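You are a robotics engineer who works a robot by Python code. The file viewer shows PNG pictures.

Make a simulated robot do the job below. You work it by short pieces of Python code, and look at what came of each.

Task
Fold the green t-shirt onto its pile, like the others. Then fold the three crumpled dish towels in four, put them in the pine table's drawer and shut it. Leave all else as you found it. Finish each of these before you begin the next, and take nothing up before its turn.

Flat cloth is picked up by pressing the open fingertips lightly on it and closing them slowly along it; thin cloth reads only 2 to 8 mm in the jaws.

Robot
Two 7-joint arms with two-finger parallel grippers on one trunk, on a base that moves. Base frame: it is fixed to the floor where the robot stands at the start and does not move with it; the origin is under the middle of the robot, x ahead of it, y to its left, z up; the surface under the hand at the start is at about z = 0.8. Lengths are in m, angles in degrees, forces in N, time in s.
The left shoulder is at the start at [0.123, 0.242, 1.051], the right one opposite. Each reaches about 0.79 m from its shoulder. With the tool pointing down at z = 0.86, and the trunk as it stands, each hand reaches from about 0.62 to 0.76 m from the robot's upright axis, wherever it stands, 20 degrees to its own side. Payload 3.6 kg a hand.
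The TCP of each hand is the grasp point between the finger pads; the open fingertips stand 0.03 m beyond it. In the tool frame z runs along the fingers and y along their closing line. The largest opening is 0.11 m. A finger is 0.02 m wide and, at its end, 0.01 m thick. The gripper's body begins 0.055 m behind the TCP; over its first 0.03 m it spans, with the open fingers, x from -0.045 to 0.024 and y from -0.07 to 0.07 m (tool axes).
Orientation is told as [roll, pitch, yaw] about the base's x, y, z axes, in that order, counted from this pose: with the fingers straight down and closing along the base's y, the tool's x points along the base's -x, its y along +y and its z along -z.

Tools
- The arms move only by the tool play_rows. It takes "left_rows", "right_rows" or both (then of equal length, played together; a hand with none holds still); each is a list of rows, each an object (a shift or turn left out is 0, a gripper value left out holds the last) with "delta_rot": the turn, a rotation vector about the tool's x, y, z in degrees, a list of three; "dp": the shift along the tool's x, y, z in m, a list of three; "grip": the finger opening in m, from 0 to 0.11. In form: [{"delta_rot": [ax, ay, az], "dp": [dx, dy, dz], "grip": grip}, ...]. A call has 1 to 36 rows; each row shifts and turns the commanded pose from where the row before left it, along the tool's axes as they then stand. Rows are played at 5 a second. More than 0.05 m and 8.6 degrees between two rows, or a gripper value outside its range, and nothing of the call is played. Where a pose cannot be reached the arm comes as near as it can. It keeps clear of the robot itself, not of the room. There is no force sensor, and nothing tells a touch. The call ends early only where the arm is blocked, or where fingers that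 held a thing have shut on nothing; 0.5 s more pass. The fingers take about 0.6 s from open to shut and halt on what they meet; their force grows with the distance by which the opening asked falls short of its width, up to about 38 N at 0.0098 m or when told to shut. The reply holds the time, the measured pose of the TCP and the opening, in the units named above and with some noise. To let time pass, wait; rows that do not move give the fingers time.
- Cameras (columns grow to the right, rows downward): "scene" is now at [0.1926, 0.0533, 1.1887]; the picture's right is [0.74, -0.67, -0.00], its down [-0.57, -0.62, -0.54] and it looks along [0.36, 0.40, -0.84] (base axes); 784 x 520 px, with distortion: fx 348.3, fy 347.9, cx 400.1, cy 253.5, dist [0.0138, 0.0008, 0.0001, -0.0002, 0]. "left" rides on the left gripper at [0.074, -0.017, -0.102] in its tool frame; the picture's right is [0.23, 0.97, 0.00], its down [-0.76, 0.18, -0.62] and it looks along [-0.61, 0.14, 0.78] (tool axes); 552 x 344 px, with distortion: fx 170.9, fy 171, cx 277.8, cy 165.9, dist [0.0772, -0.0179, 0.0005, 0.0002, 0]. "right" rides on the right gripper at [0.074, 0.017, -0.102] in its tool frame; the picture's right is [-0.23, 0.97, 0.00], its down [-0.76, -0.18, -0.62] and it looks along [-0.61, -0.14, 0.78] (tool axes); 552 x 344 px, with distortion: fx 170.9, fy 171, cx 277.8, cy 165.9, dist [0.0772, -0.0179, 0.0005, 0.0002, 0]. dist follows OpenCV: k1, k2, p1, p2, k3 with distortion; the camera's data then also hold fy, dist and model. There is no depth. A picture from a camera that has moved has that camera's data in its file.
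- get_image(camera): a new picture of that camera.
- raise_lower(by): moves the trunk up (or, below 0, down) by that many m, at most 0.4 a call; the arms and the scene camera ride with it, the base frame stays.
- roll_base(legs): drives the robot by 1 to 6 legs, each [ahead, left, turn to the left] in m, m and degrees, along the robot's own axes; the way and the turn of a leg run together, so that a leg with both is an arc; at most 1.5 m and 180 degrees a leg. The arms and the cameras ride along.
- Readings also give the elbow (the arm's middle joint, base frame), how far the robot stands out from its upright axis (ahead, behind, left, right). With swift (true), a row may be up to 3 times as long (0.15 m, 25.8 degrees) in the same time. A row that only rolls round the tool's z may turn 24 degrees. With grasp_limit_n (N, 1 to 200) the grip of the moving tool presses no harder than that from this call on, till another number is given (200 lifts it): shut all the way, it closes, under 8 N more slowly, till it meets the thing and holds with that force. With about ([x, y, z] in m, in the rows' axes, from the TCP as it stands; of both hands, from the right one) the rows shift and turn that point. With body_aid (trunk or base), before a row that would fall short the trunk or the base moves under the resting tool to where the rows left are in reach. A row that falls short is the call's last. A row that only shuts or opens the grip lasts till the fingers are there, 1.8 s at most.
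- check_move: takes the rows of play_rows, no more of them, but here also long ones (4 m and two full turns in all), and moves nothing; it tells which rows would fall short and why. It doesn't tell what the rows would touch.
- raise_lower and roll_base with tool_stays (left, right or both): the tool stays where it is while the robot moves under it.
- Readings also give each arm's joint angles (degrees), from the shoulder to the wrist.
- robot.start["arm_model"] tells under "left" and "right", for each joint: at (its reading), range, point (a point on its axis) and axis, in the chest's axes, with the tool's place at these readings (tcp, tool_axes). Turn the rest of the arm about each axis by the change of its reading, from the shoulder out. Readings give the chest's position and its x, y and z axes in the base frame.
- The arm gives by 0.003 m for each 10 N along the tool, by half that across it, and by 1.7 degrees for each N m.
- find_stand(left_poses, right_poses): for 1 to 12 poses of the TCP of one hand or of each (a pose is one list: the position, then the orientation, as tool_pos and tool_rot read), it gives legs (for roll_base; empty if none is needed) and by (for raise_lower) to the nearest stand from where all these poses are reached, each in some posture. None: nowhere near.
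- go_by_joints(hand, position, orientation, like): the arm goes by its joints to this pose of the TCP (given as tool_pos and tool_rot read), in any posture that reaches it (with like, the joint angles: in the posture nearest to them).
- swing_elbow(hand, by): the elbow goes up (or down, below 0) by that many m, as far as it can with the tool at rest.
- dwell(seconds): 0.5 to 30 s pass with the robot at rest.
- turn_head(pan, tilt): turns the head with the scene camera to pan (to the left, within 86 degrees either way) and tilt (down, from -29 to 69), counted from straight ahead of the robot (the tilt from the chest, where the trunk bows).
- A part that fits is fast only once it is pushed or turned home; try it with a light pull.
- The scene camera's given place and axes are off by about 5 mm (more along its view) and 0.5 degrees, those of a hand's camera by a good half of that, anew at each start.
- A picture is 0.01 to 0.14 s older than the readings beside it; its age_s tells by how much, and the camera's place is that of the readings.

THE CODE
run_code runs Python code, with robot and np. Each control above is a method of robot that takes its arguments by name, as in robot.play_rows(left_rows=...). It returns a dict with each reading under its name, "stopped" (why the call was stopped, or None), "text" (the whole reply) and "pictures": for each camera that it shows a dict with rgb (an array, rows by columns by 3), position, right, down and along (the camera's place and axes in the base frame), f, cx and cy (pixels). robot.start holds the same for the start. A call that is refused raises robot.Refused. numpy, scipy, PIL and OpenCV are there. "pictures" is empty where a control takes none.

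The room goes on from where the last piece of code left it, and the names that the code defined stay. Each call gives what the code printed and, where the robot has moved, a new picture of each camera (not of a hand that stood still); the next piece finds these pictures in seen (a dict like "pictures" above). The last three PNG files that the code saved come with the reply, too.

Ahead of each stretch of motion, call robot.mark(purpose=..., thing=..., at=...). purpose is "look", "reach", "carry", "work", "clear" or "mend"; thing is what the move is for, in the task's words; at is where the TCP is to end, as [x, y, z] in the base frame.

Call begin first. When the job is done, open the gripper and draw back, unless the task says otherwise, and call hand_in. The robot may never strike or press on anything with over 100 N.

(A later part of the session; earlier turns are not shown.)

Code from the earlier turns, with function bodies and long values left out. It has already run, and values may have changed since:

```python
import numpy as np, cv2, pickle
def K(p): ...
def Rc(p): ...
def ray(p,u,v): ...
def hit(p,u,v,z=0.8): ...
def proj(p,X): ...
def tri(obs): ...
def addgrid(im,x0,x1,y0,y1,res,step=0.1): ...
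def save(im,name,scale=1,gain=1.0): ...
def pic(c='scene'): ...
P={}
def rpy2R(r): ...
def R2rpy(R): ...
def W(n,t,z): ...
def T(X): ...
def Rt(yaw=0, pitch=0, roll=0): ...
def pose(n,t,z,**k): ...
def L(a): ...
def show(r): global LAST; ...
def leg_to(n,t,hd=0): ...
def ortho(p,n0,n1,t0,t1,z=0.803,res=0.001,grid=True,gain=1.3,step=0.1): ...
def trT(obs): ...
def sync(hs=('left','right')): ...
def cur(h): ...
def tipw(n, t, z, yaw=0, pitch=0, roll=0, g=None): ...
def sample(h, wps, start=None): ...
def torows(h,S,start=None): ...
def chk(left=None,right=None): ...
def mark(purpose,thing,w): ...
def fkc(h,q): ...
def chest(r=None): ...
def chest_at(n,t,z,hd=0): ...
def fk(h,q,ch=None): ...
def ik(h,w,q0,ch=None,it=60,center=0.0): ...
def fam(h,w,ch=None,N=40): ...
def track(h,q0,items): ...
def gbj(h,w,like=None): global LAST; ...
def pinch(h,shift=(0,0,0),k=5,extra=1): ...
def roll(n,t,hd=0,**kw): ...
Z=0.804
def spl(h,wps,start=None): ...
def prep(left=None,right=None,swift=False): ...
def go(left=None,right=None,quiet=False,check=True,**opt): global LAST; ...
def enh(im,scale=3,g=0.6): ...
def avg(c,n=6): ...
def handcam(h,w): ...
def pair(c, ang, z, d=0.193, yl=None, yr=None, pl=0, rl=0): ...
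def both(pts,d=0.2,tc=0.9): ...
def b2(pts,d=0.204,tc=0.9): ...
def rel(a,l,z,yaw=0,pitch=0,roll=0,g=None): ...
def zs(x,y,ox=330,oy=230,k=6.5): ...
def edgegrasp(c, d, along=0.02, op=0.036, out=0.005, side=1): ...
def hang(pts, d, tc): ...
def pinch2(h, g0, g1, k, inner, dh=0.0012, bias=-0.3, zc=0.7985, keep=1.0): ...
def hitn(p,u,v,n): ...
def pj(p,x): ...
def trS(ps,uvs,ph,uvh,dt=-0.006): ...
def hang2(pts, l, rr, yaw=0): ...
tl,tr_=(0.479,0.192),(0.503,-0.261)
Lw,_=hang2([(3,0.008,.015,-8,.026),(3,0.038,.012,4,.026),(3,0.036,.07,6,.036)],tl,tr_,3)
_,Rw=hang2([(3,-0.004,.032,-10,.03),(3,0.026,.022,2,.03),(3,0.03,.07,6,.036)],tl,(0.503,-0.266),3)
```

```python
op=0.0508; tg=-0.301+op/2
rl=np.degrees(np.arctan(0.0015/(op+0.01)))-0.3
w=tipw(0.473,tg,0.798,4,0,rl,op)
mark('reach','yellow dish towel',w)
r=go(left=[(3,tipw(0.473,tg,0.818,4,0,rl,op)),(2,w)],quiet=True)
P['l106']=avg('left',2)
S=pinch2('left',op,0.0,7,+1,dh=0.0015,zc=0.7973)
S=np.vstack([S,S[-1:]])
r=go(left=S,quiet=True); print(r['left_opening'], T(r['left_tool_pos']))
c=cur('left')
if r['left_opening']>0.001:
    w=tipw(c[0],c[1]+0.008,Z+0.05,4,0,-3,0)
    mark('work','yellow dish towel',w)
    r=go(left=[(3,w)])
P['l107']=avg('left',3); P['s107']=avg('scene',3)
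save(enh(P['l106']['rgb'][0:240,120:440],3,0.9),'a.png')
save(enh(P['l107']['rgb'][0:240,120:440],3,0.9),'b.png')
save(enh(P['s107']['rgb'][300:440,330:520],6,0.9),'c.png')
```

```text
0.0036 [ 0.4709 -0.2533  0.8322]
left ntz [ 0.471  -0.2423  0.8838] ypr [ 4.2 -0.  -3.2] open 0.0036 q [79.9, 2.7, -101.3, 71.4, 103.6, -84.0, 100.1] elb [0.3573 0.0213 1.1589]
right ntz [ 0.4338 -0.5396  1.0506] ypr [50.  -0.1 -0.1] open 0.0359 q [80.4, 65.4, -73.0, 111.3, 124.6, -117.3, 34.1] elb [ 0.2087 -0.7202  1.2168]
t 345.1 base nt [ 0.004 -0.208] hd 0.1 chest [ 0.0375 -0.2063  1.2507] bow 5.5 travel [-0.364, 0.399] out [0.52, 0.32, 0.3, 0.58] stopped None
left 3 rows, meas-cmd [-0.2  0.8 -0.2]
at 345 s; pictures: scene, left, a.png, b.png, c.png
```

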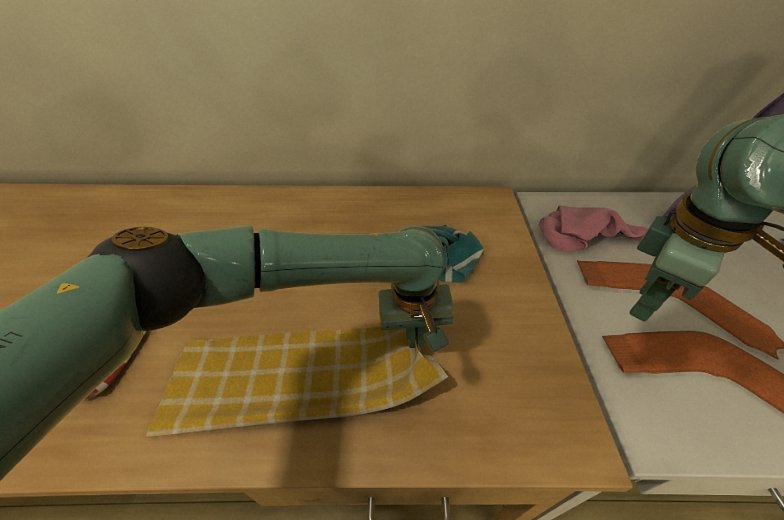

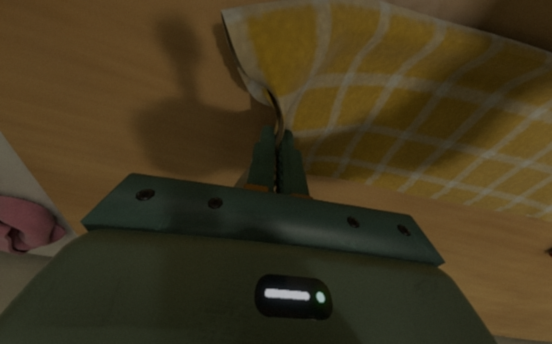

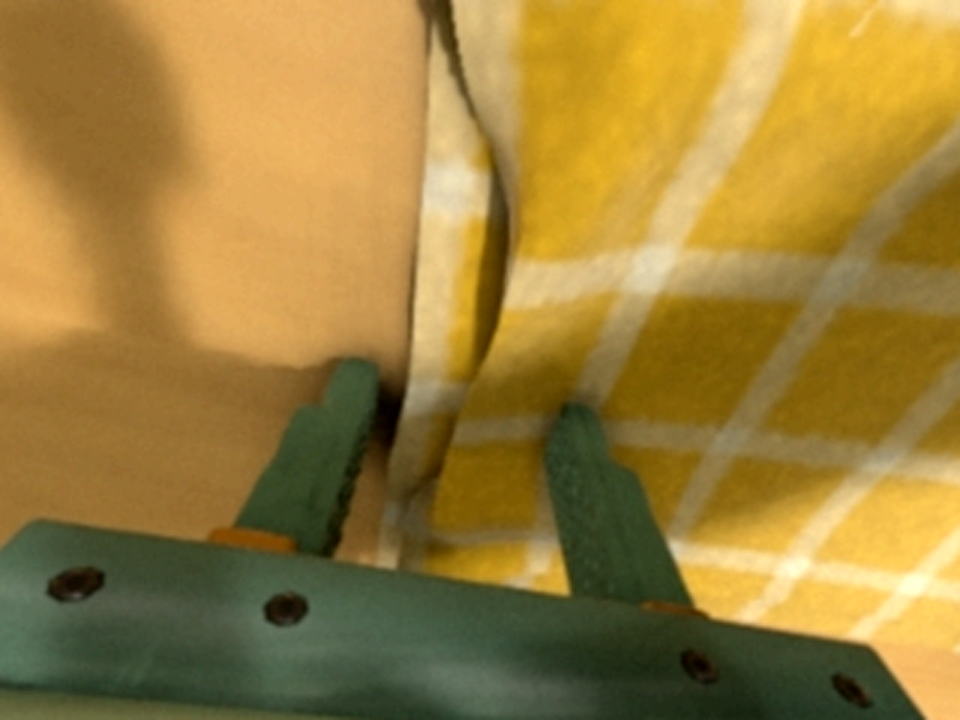

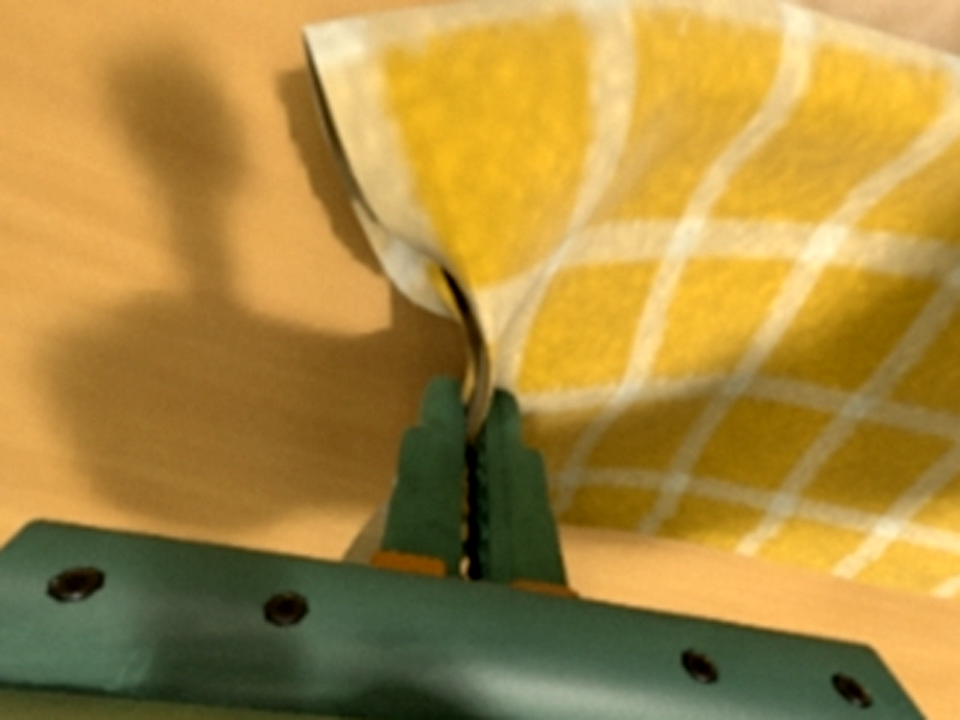

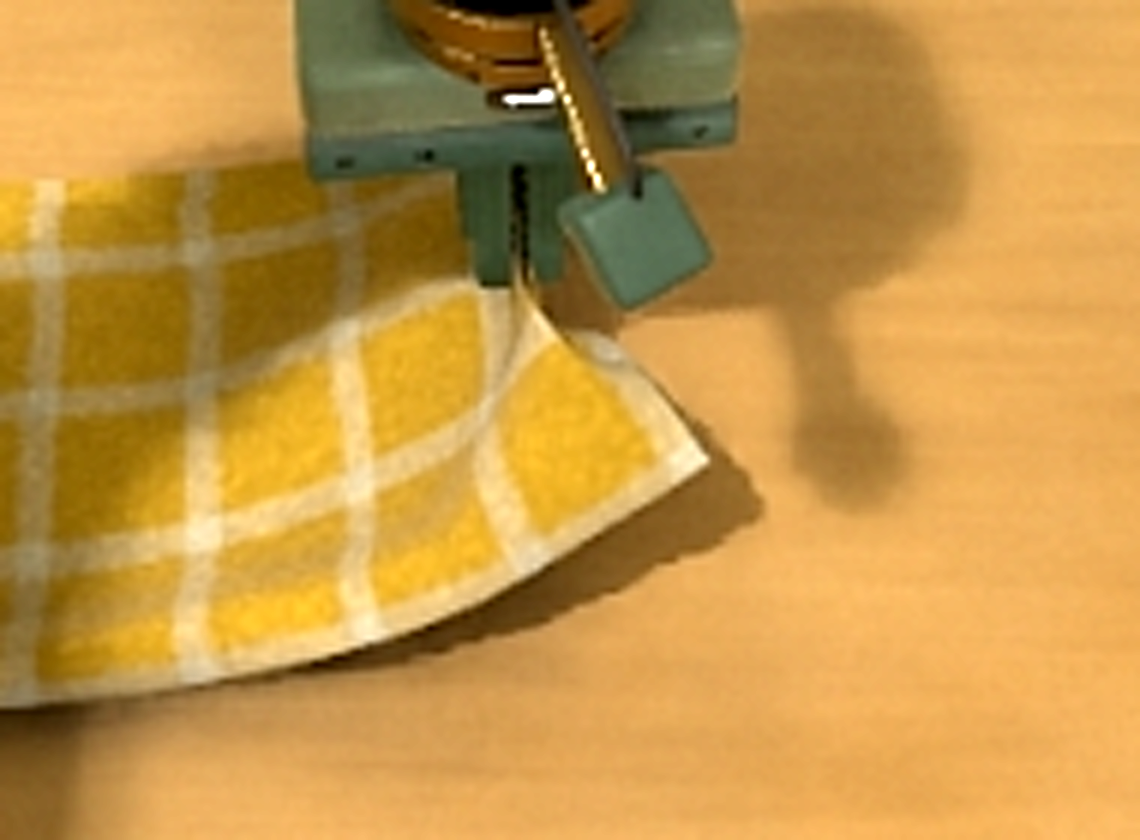

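```python
def arcw(s,h,rl,g=0,dn=0): return tipw(0.471-0.07*(s+0.197)+dn,-0.05+s,Z+h,4,0,rl,g)
w=arcw(0.135,0.13,-33)
mark('work','yellow dish towel',w)
r=go(left=[(2,arcw(-0.15,0.11,-8)),(2,arcw(-0.08,0.165,-14)),(3,arcw(0.02,0.183,-22)),(3,w)])
P['l108']=avg('left',3); P['s108']=avg('scene',3)
save(enh(P['l108']['rgb'][0:260,100:460],3,0.8),'a.png')
save(enh(P['s108']['rgb'][250:450,100:380],4,0.8),'c.png')
```

```text
left ntz [0.446  0.1033 0.9592] ypr [  4.   -0.1 -33.1] open 0.0036 q [70.2, 69.6, -81.9, 98.1, 130.3, -70.9, 40.6] elb [0.1823 0.3179 1.1949]
right ntz [ 0.4339 -0.5395  1.0506] ypr [50.  -0.1 -0.1] open 0.0359 q [80.4, 65.4, -73.0, 111.3, 124.6, -117.3, 34.1] elb [ 0.2087 -0.7202  1.2168]
t 348.0 base nt [ 0.004 -0.208] hd 0.1 chest [ 0.0375 -0.2063  1.2507] bow 5.5 travel [-0.364, 0.399] out [0.49, 0.32, 0.59, 0.58] stopped None
left 11 rows, meas-cmd [-0.6  2.   0. ]
at 348 s; pictures: scene, left, a.png, c.png
```

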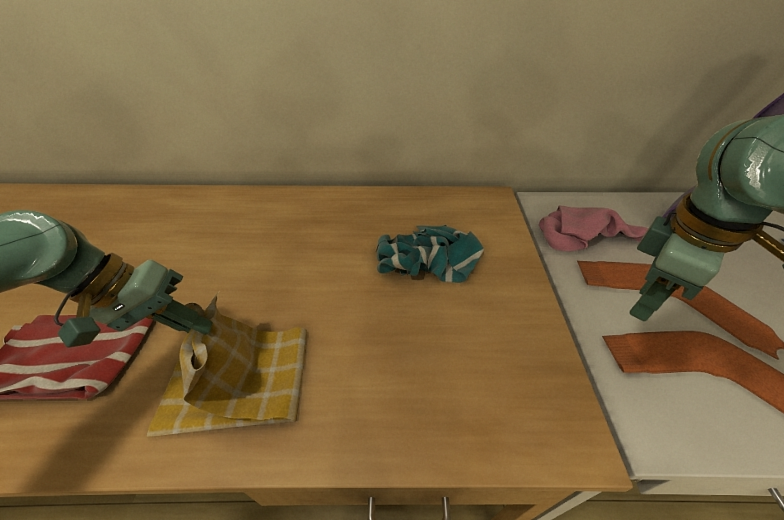

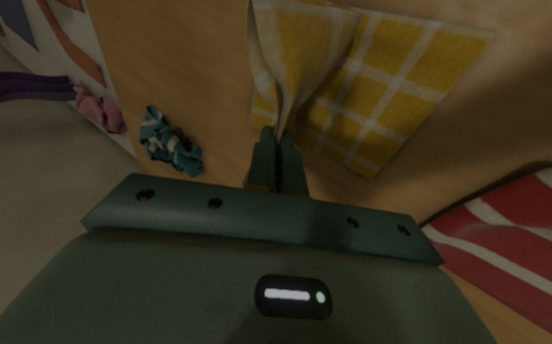

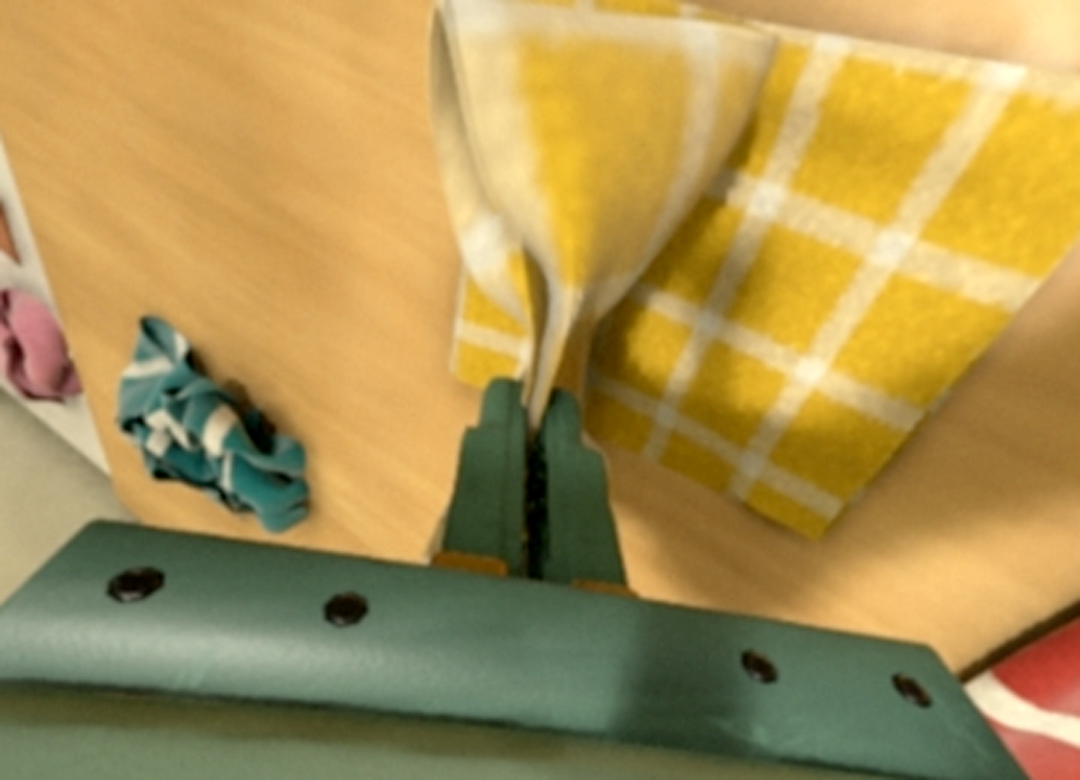

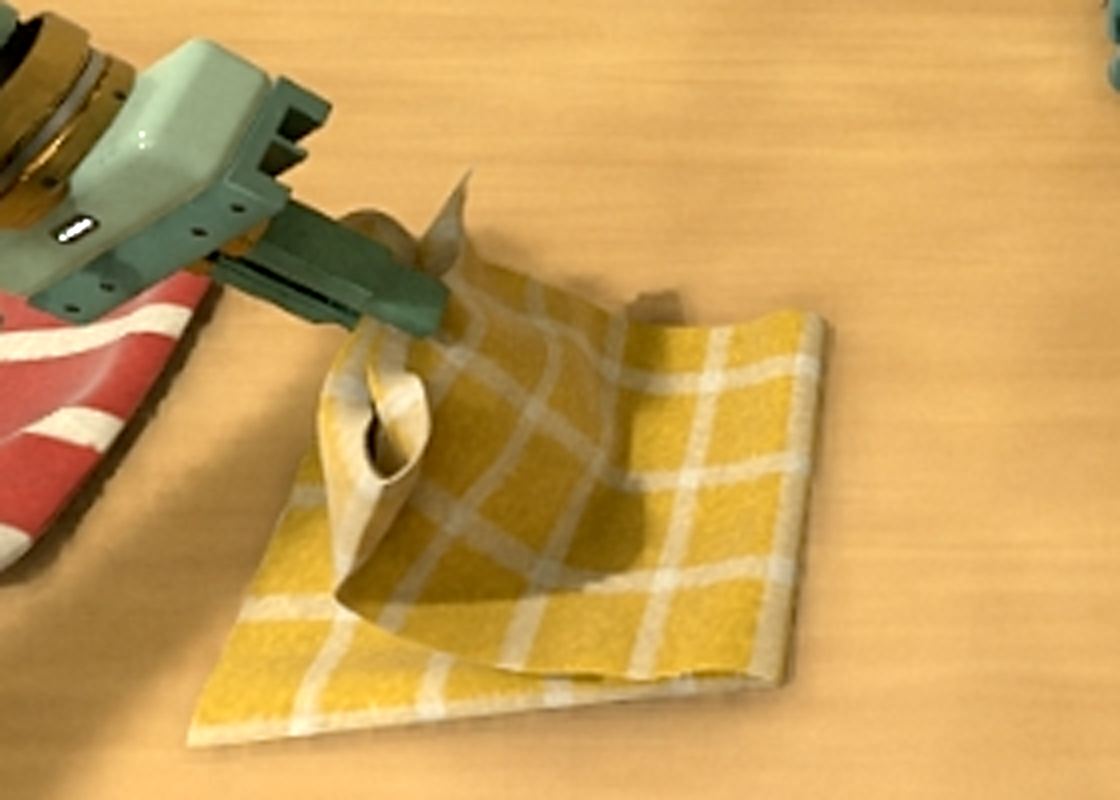

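```python
cf=T(hit(P['l108'],374,180,0.806)); cn=T(hit(P['l108'],495,30,0.81)); print(cf,cn)
te=(cf[1]+cn[1])/2; nn=cf[0]-0.064
w=tipw(nn,te-0.044,Z+0.022,4,0,-33,0)
mark('work','yellow dish towel',w)
r=go(left=[(3,tipw(nn+0.001,te-0.062,Z+0.08,4,0,-40,0)),(3,w)])
P['l109']=avg('left',3); P['s109']=avg('scene',3)
save(enh(P['l109']['rgb'][0:260,100:460],3,0.8),'a.png')
save(enh(P['s109']['rgb'][280:460,100:340],5,0.8),'c.png')
```

```text
[0.5013 0.1936 0.806 ] [0.3342 0.1793 0.81  ]
left ntz [0.4353 0.1604 0.8511] ypr [  3.9   0.3 -33.1] open 0.0036 q [58.8, 65.7, -84.5, 80.3, 135.2, -63.1, 15.7] elb [0.1827 0.3074 1.159 ]
right ntz [ 0.4338 -0.5394  1.0506] ypr [50.  -0.1 -0.1] open 0.0359 q [80.3, 65.3, -73.0, 111.2, 124.4, -117.2, 34.0] elb [ 0.2087 -0.7202  1.2168]
t 350.1 base nt [ 0.004 -0.208] hd 0.1 chest [ 0.0371 -0.2063  1.2515] bow 5.5 travel [-0.364, 0.399] out [0.49, 0.32, 0.58, 0.58] stopped None
left 6 rows, meas-cmd [-0.9  1.7 -0.1]
at 350 s; pictures: scene, left, a.png, c.png
```

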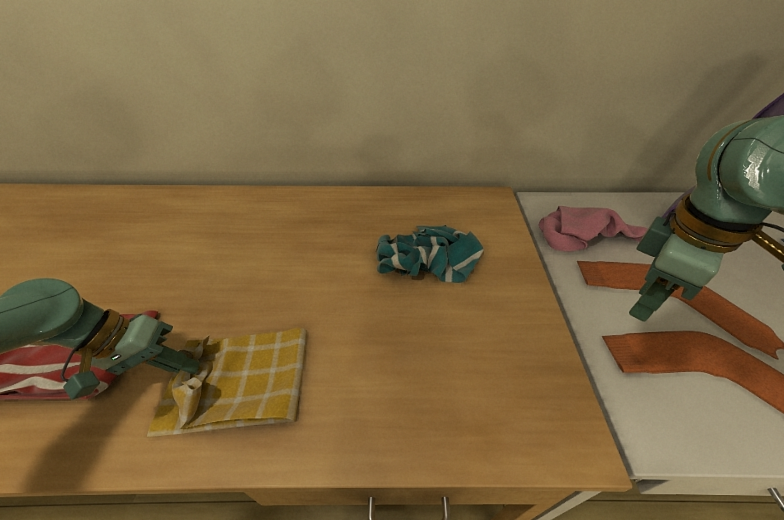

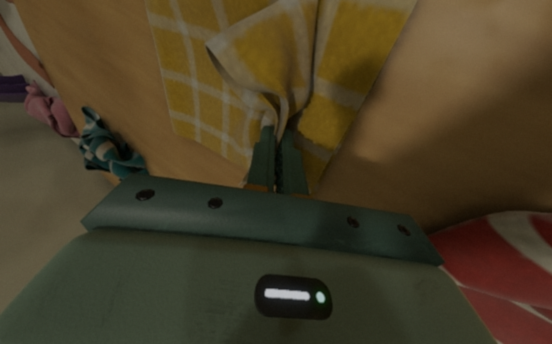

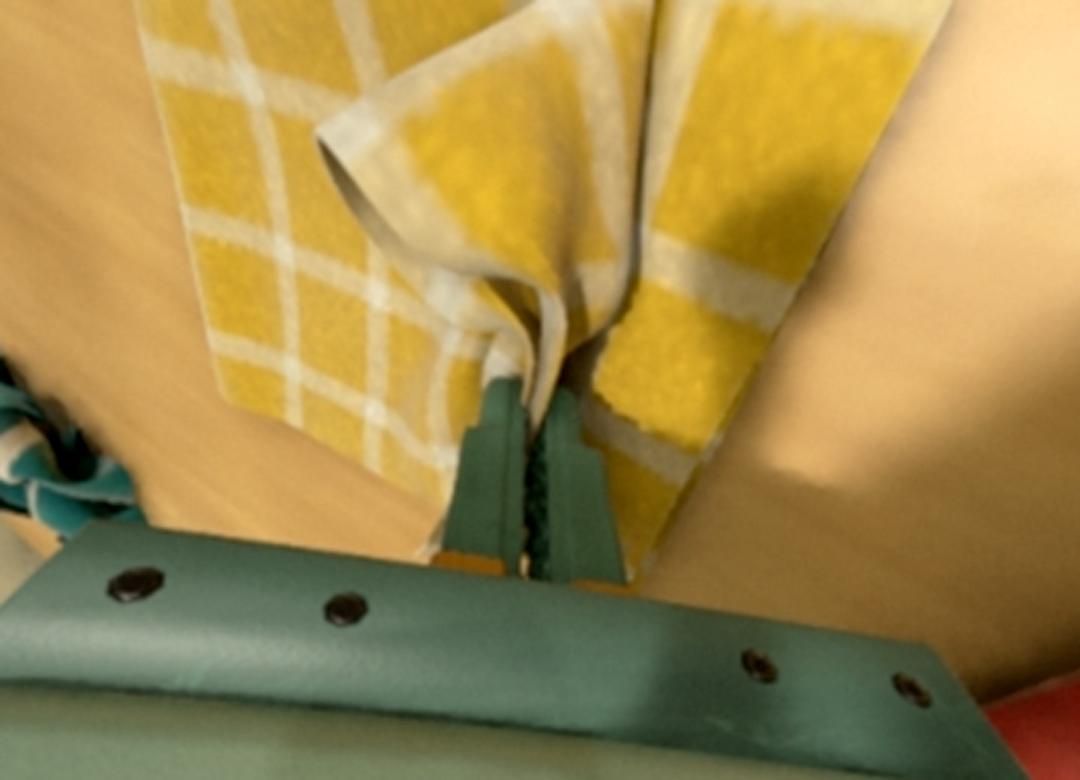

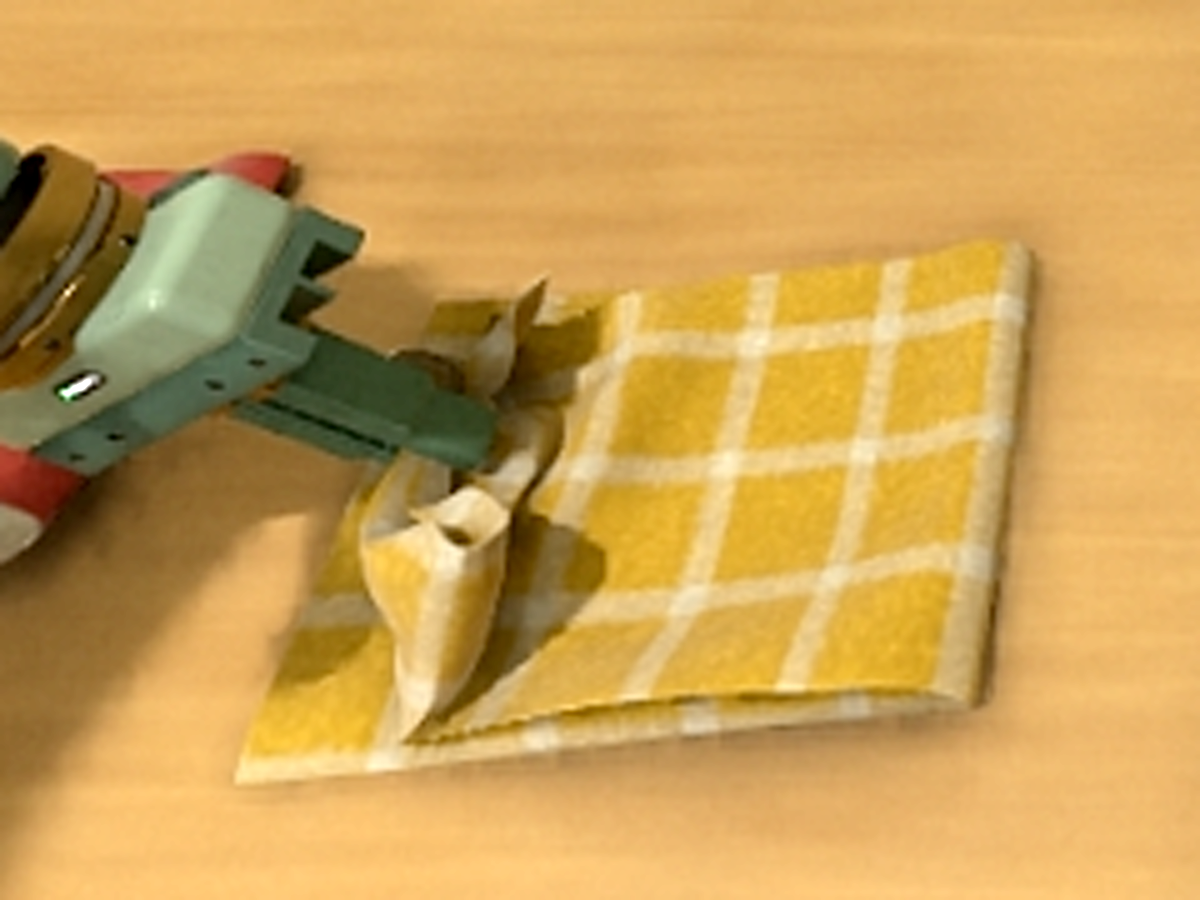

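```python
w=tipw(0.432,0.196,Z+0.075,4,0,2,0.026)
mark('clear','yellow dish towel',w)
r=go(left=[(3,tipw(0.436,0.156,Z+0.02,4,0,-16,0.024)),(3,tipw(0.432,0.194,Z+0.012,4,0,2,0.026)),(3,w)])
P['l110']=avg('left',3); P['s110']=avg('scene',3)
save(enh(P['l110']['rgb'][0:260,60:420],3,0.8),'a.png')
save(enh(P['s110']['rgb'][280:460,100:340],5,0.8),'c.png')
```

```text
left ntz [0.4312 0.1964 0.9084] ypr [4.1 0.2 2.1] open 0.0265 q [76.2, 68.5, -93.4, 99.8, 101.5, -84.7, 62.8] elb [0.1899 0.3149 1.201 ]
right ntz [ 0.434  -0.5394  1.0504] ypr [50.  -0.2 -0.1] open 0.0359 q [80.3, 65.3, -73.0, 111.2, 124.4, -117.2, 34.1] elb [ 0.2087 -0.7202  1.2168]
t 352.5 base nt [ 0.0041 -0.208 ] hd 0.1 chest [ 0.0374 -0.2063  1.2515] bow 5.5 travel [-0.364, 0.399] out [0.49, 0.32, 0.59, 0.58] stopped None
left 9 rows, meas-cmd [-0.9  1.4 -0.6]
at 353 s; pictures: scene, left, a.png, c.png
```

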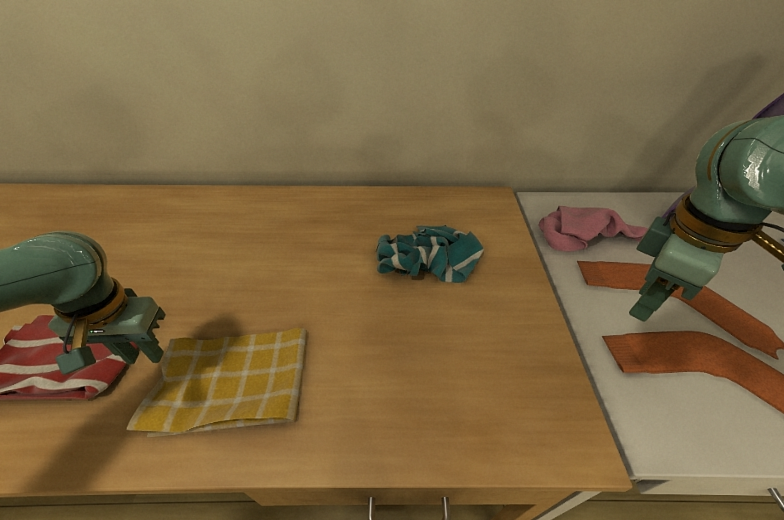

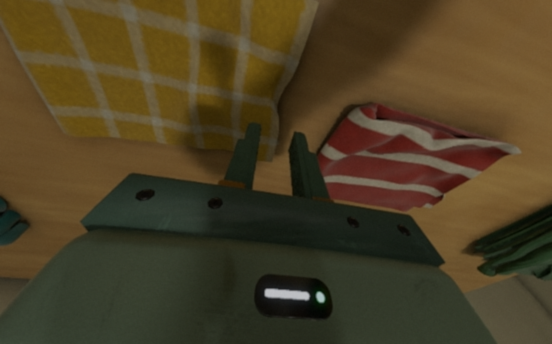

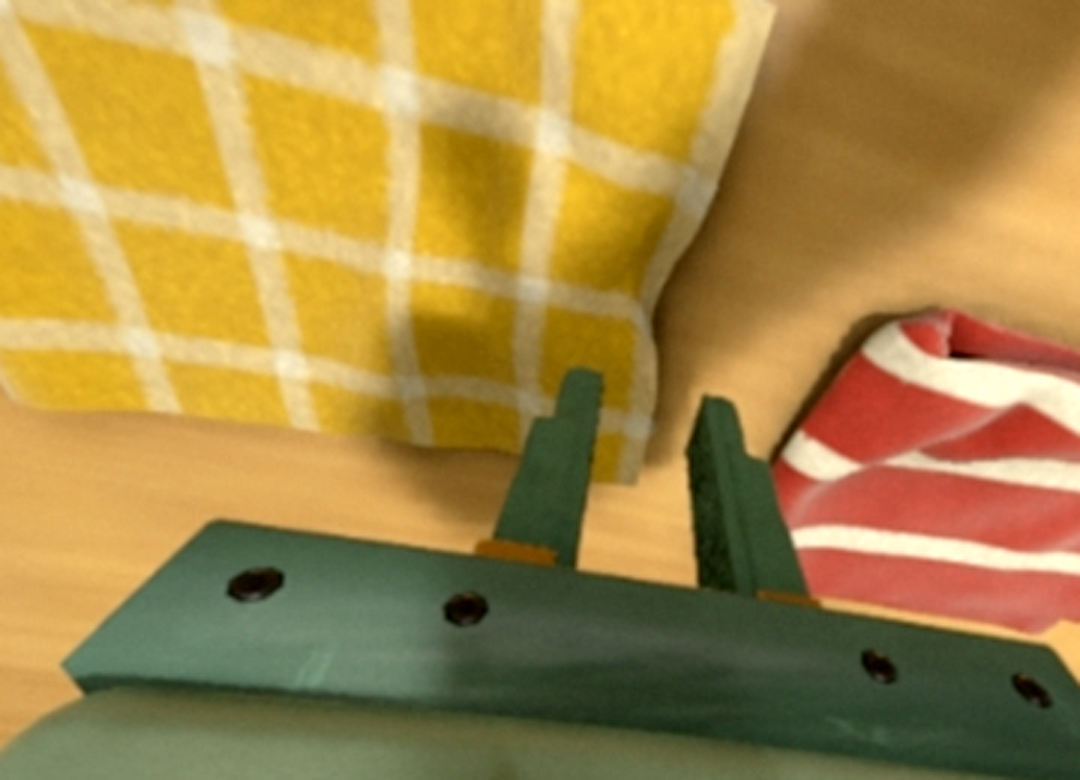

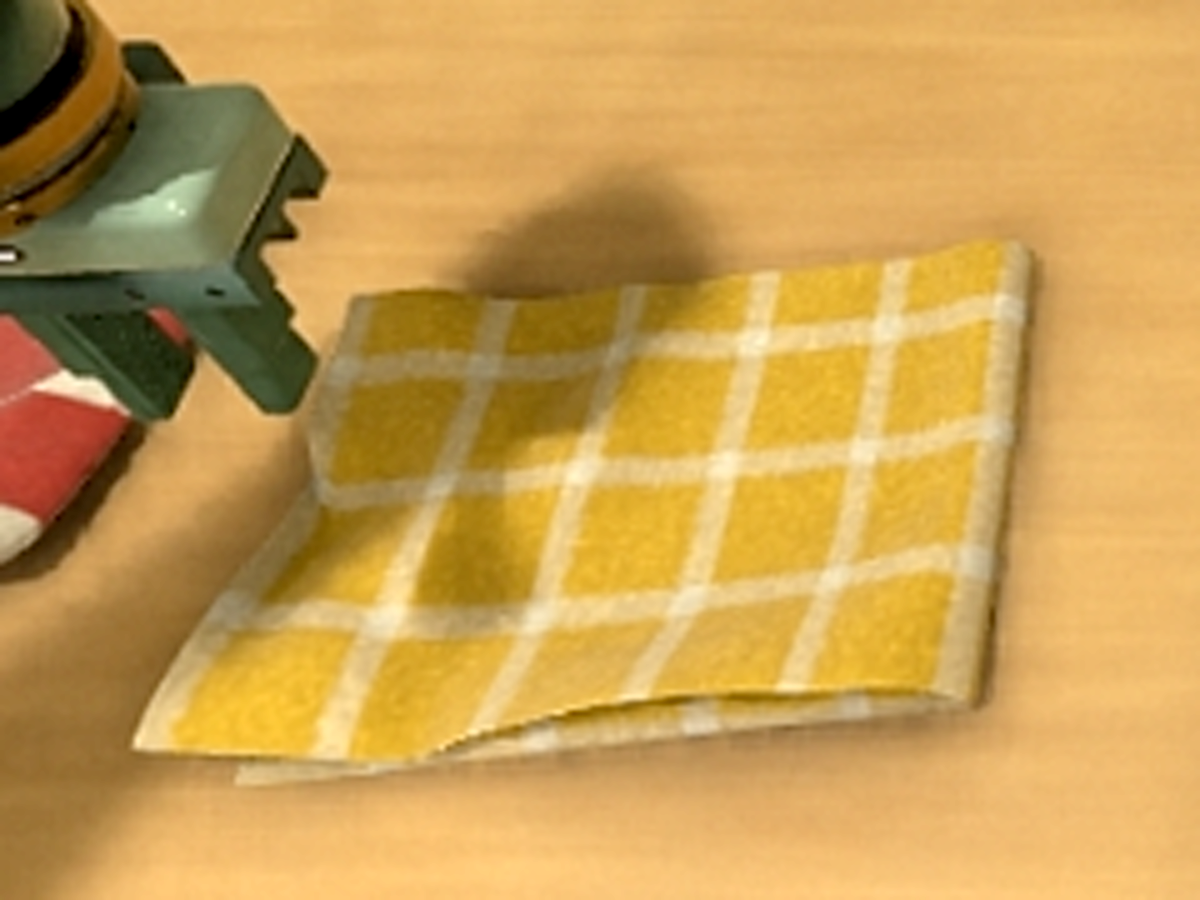

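```python
P['s110']=avg('scene',10)
save(enh(P['s110']['rgb'][212:296,365:495],11,0.6),'a.png')
save(ortho(P['r74'] if 'r74' in P else P['r75'],0.60,0.90,-0.46,-0.10,0.815,0.0003,step=0.05,gain=2.0),'b.png')
save(enh(P['r75']['rgb'][0:125,110:250],9,0.6),'c.png')
```

```text
at 353 s; pictures: a.png, b.png, c.png
```

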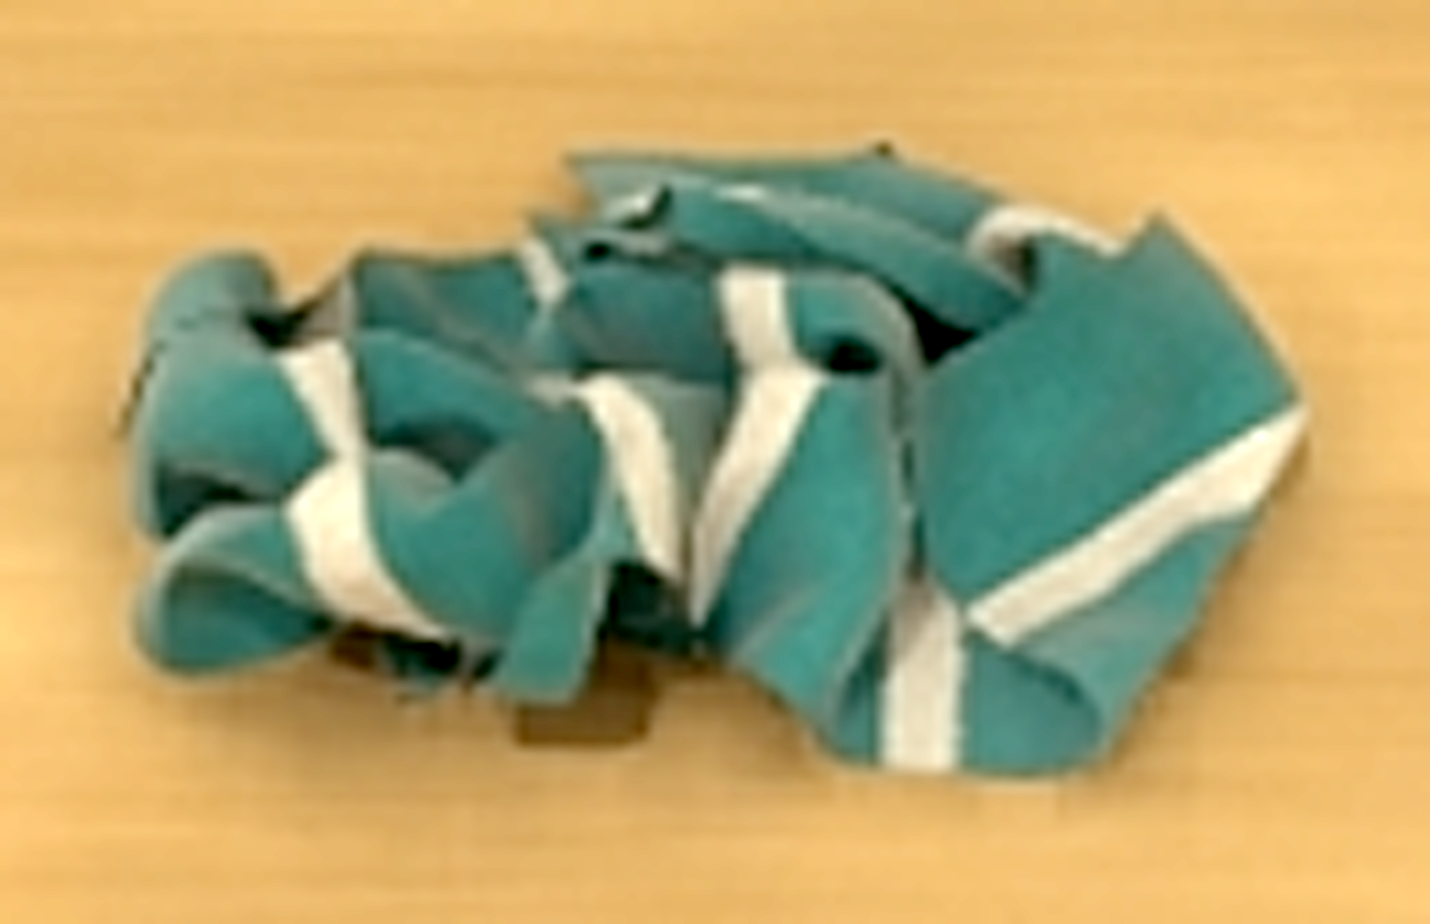

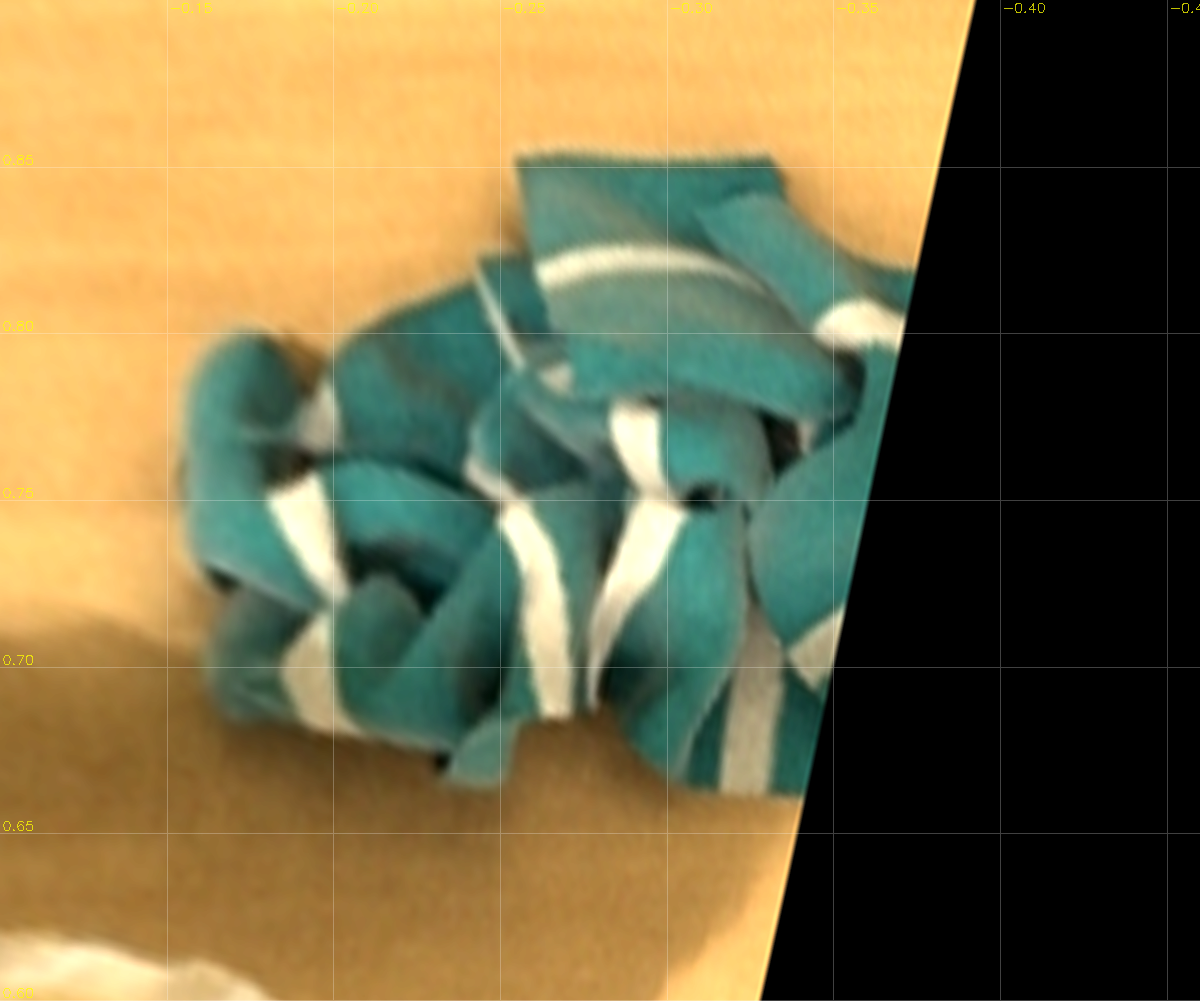

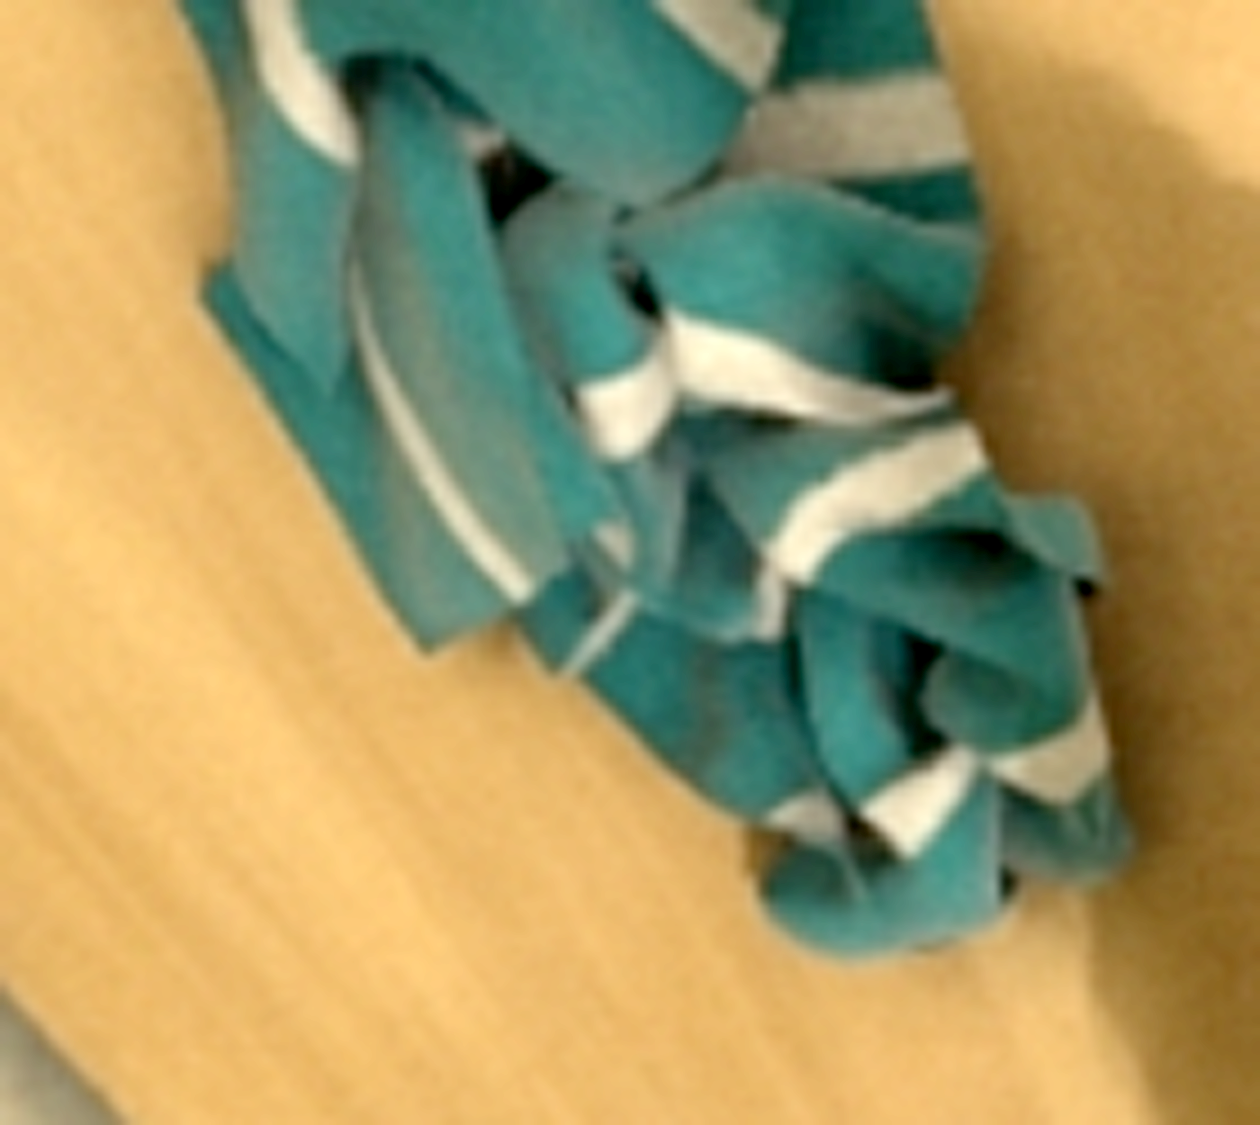

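```python
save(enh(P['r78']['rgb'][0:200,0:240],6,0.55),'a.png')
save(enh(P['r104']['rgb'][0:215,0:240],6,0.55),'b.png')
print('A'); trS(P['s110'],(365+563/11,212+157/11),P['r75'],(110+428/9,655/9))
print('A2'); trS(P['s110'],(365+885/11,212+148/11),P['r75'],(110+200/9,295/9))
print('B'); trS(P['s110'],(365+480/11,212+688/11),P['r75'],(110+1108/9,585/9))
print('B2'); trS(P['s110'],(365+575/11,212+698/11),P['r75'],(110+1085/9,503/9))
```

```text
A
[ 0.8678 -0.2541  0.787 ] [array([-0.8, -0.2]), array([-0.3, -1. ])]
A2
[ 0.8675 -0.3344  0.7896] [array([-0.6, -0.1]), array([-0.4, -0.9])]
B
[ 0.6639 -0.2312  0.8175] [array([-0.2, -0.1]), array([-0. , -0.2])]
B2
[ 0.6626 -0.2499  0.8161] [array([-0.5, -0.1]), array([-0.1, -0.6])]
at 353 s; pictures: a.png, b.png
```

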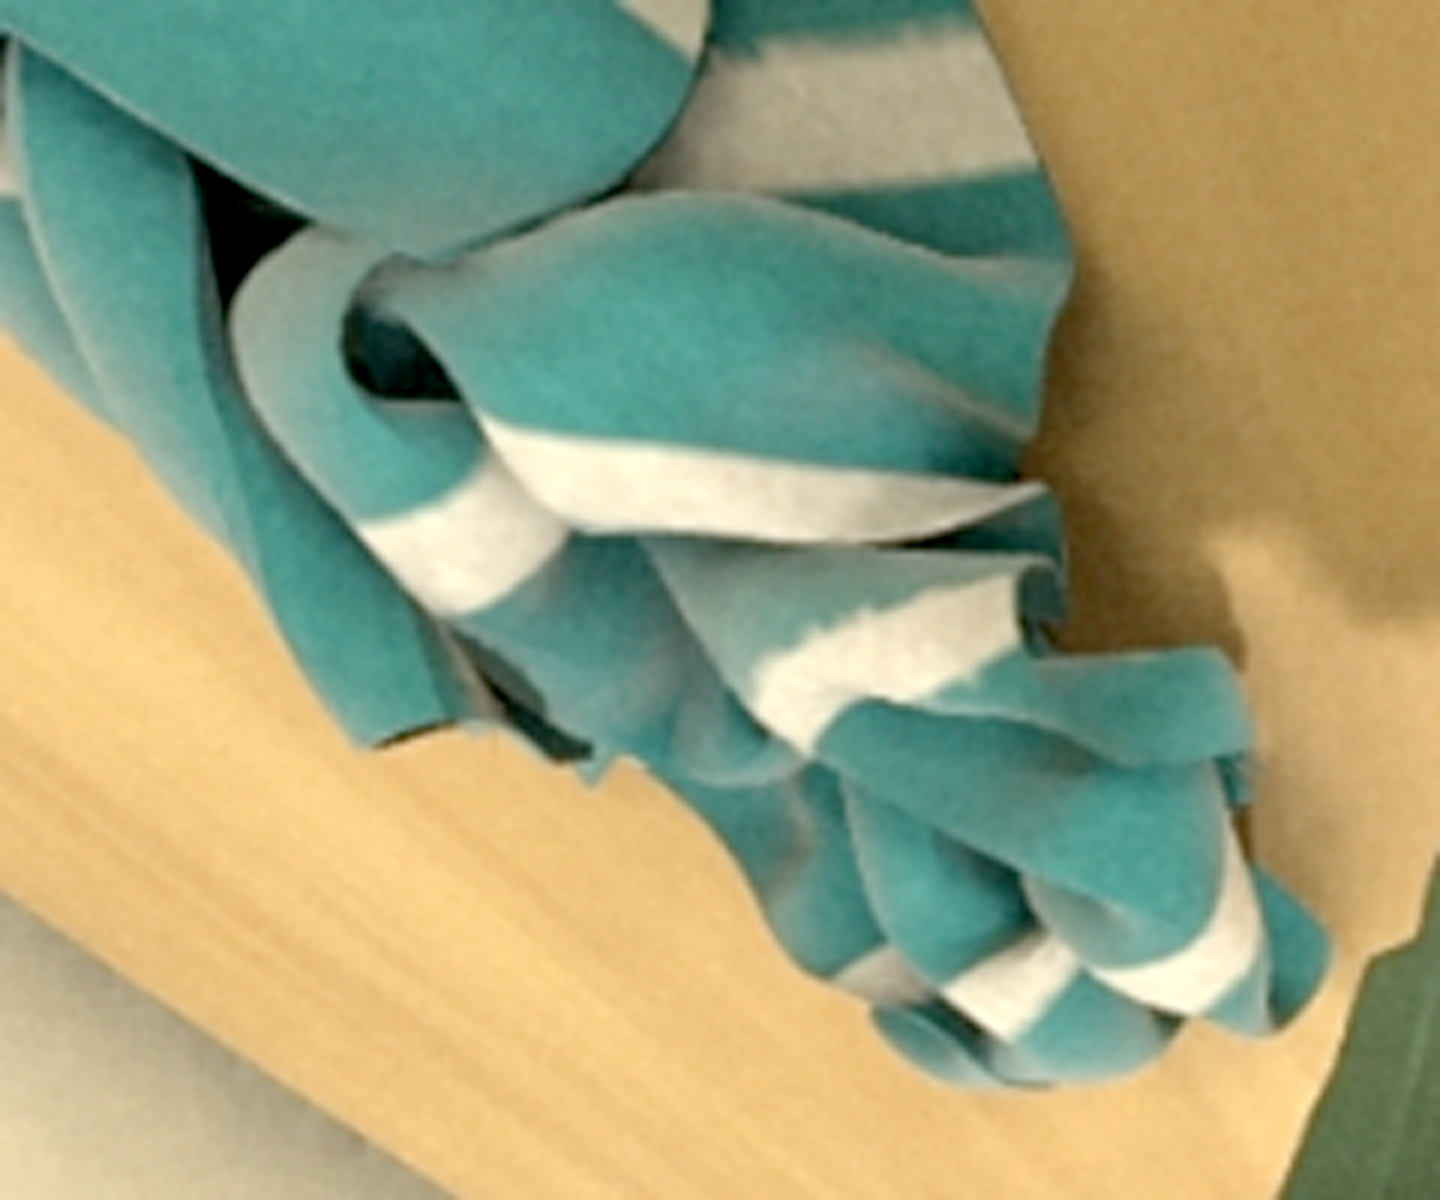

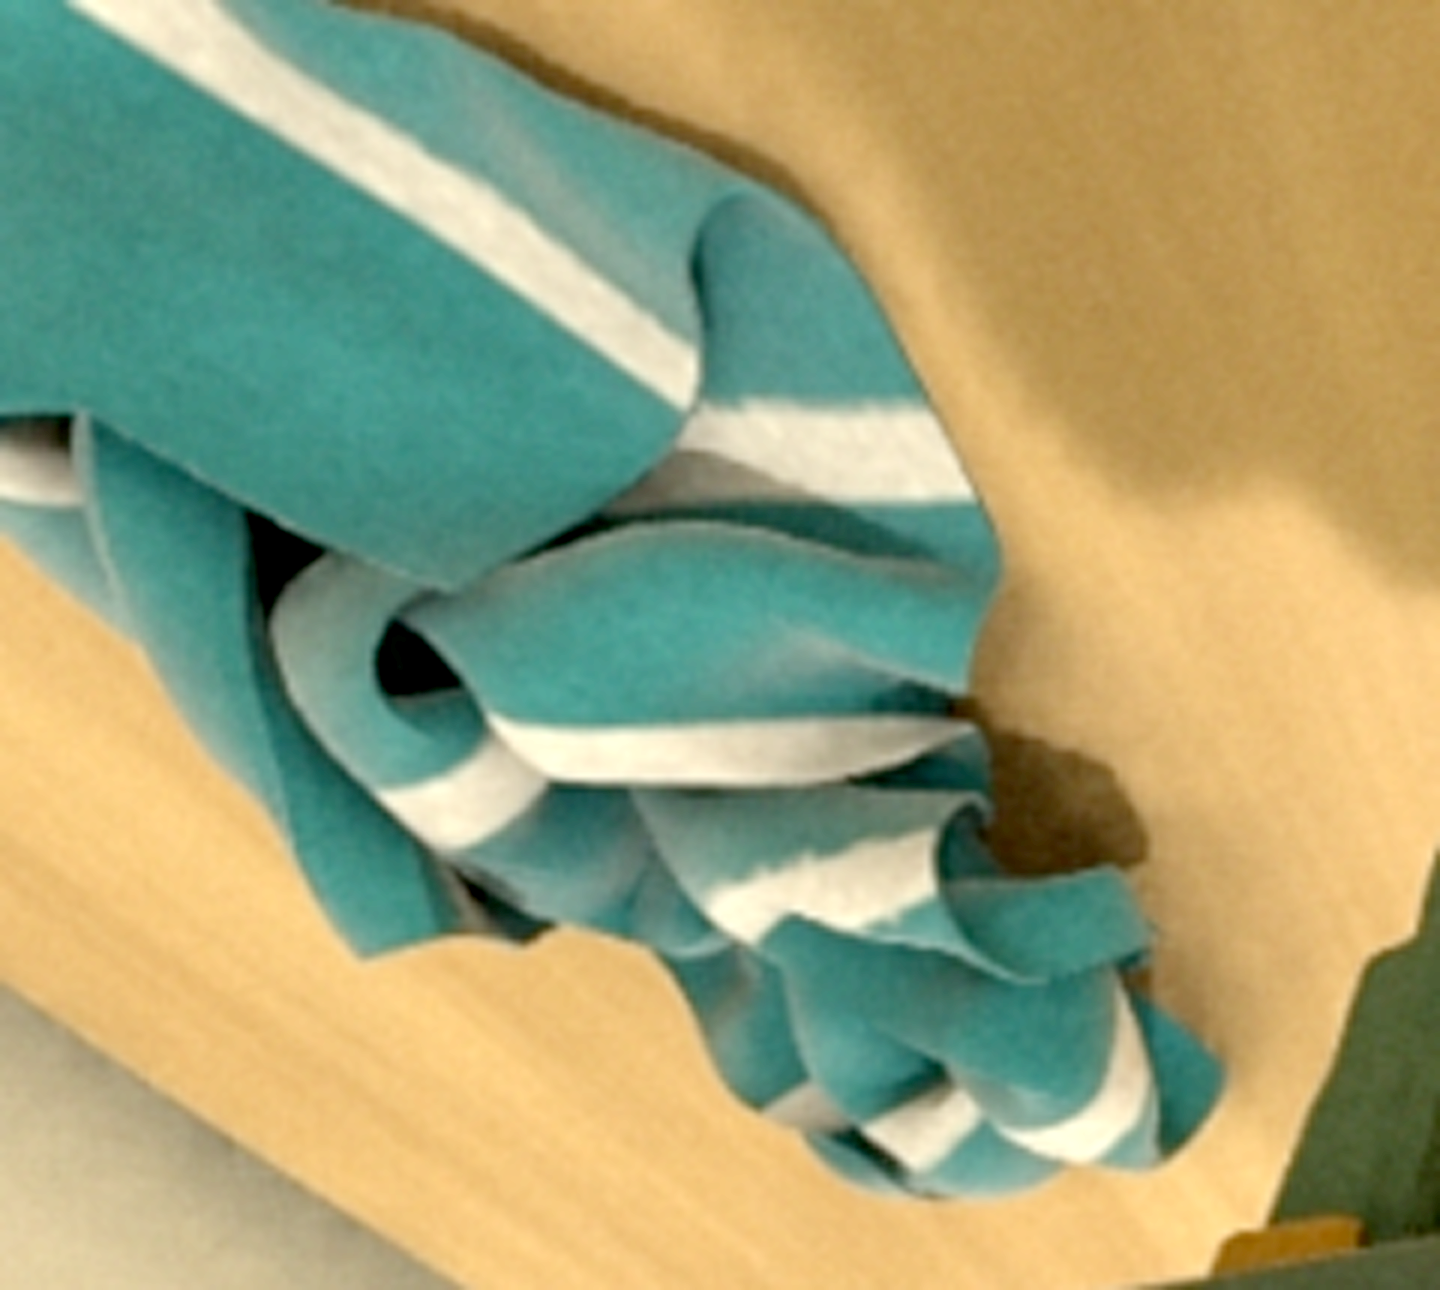

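```python
w=tipw(0.66,-0.277,0.875,12,30,0,0.045)
mark('reach','teal dish towel',tipw(0.678,-0.275,0.81,12,31,0))
r=go(right=[(5,tipw(0.56,-0.39,0.97,30,16,0,0.04)),(5,w)],left=[(3,tipw(0.43,0.18,0.95,-4,0,0,0.036)),(7,tipw(0.42,0.06,1.02,-35,0,0,0.036))])
P['r111']=avg('right',4); P['s111']=avg('scene',3)
save(enh(P['r111']['rgb'][0:240,120:440],4,0.7),'a.png')
```

```text
left ntz [0.4191 0.0615 1.0504] ypr [-34.8  -0.1   0.1] open 0.0347 q [94.5, 59.5, -90.3, 117.2, 123.7, -108.5, 57.8] elb [0.2407 0.289  1.245 ]
right ntz [ 0.6445 -0.2792  0.9016] ypr [12.1 30.1  0.1] open 0.0449 q [67.3, 12.2, -74.2, 60.7, 62.2, -70.4, 59.4] elb [ 0.3347 -0.4864  1.1091]
t 355.1 base nt [ 0.004  -0.2081] hd 0.1 chest [ 0.0373 -0.2063  1.2505] bow 5.5 travel [-0.364, 0.399] out [0.67, 0.32, 0.56, 0.36] stopped None
left 10 rows, meas-cmd [-0.9  1.5  0.4]
right 10 rows, meas-cmd [-0.9  0.9  0.6]
at 355 s; pictures: scene, right, left, a.png
```

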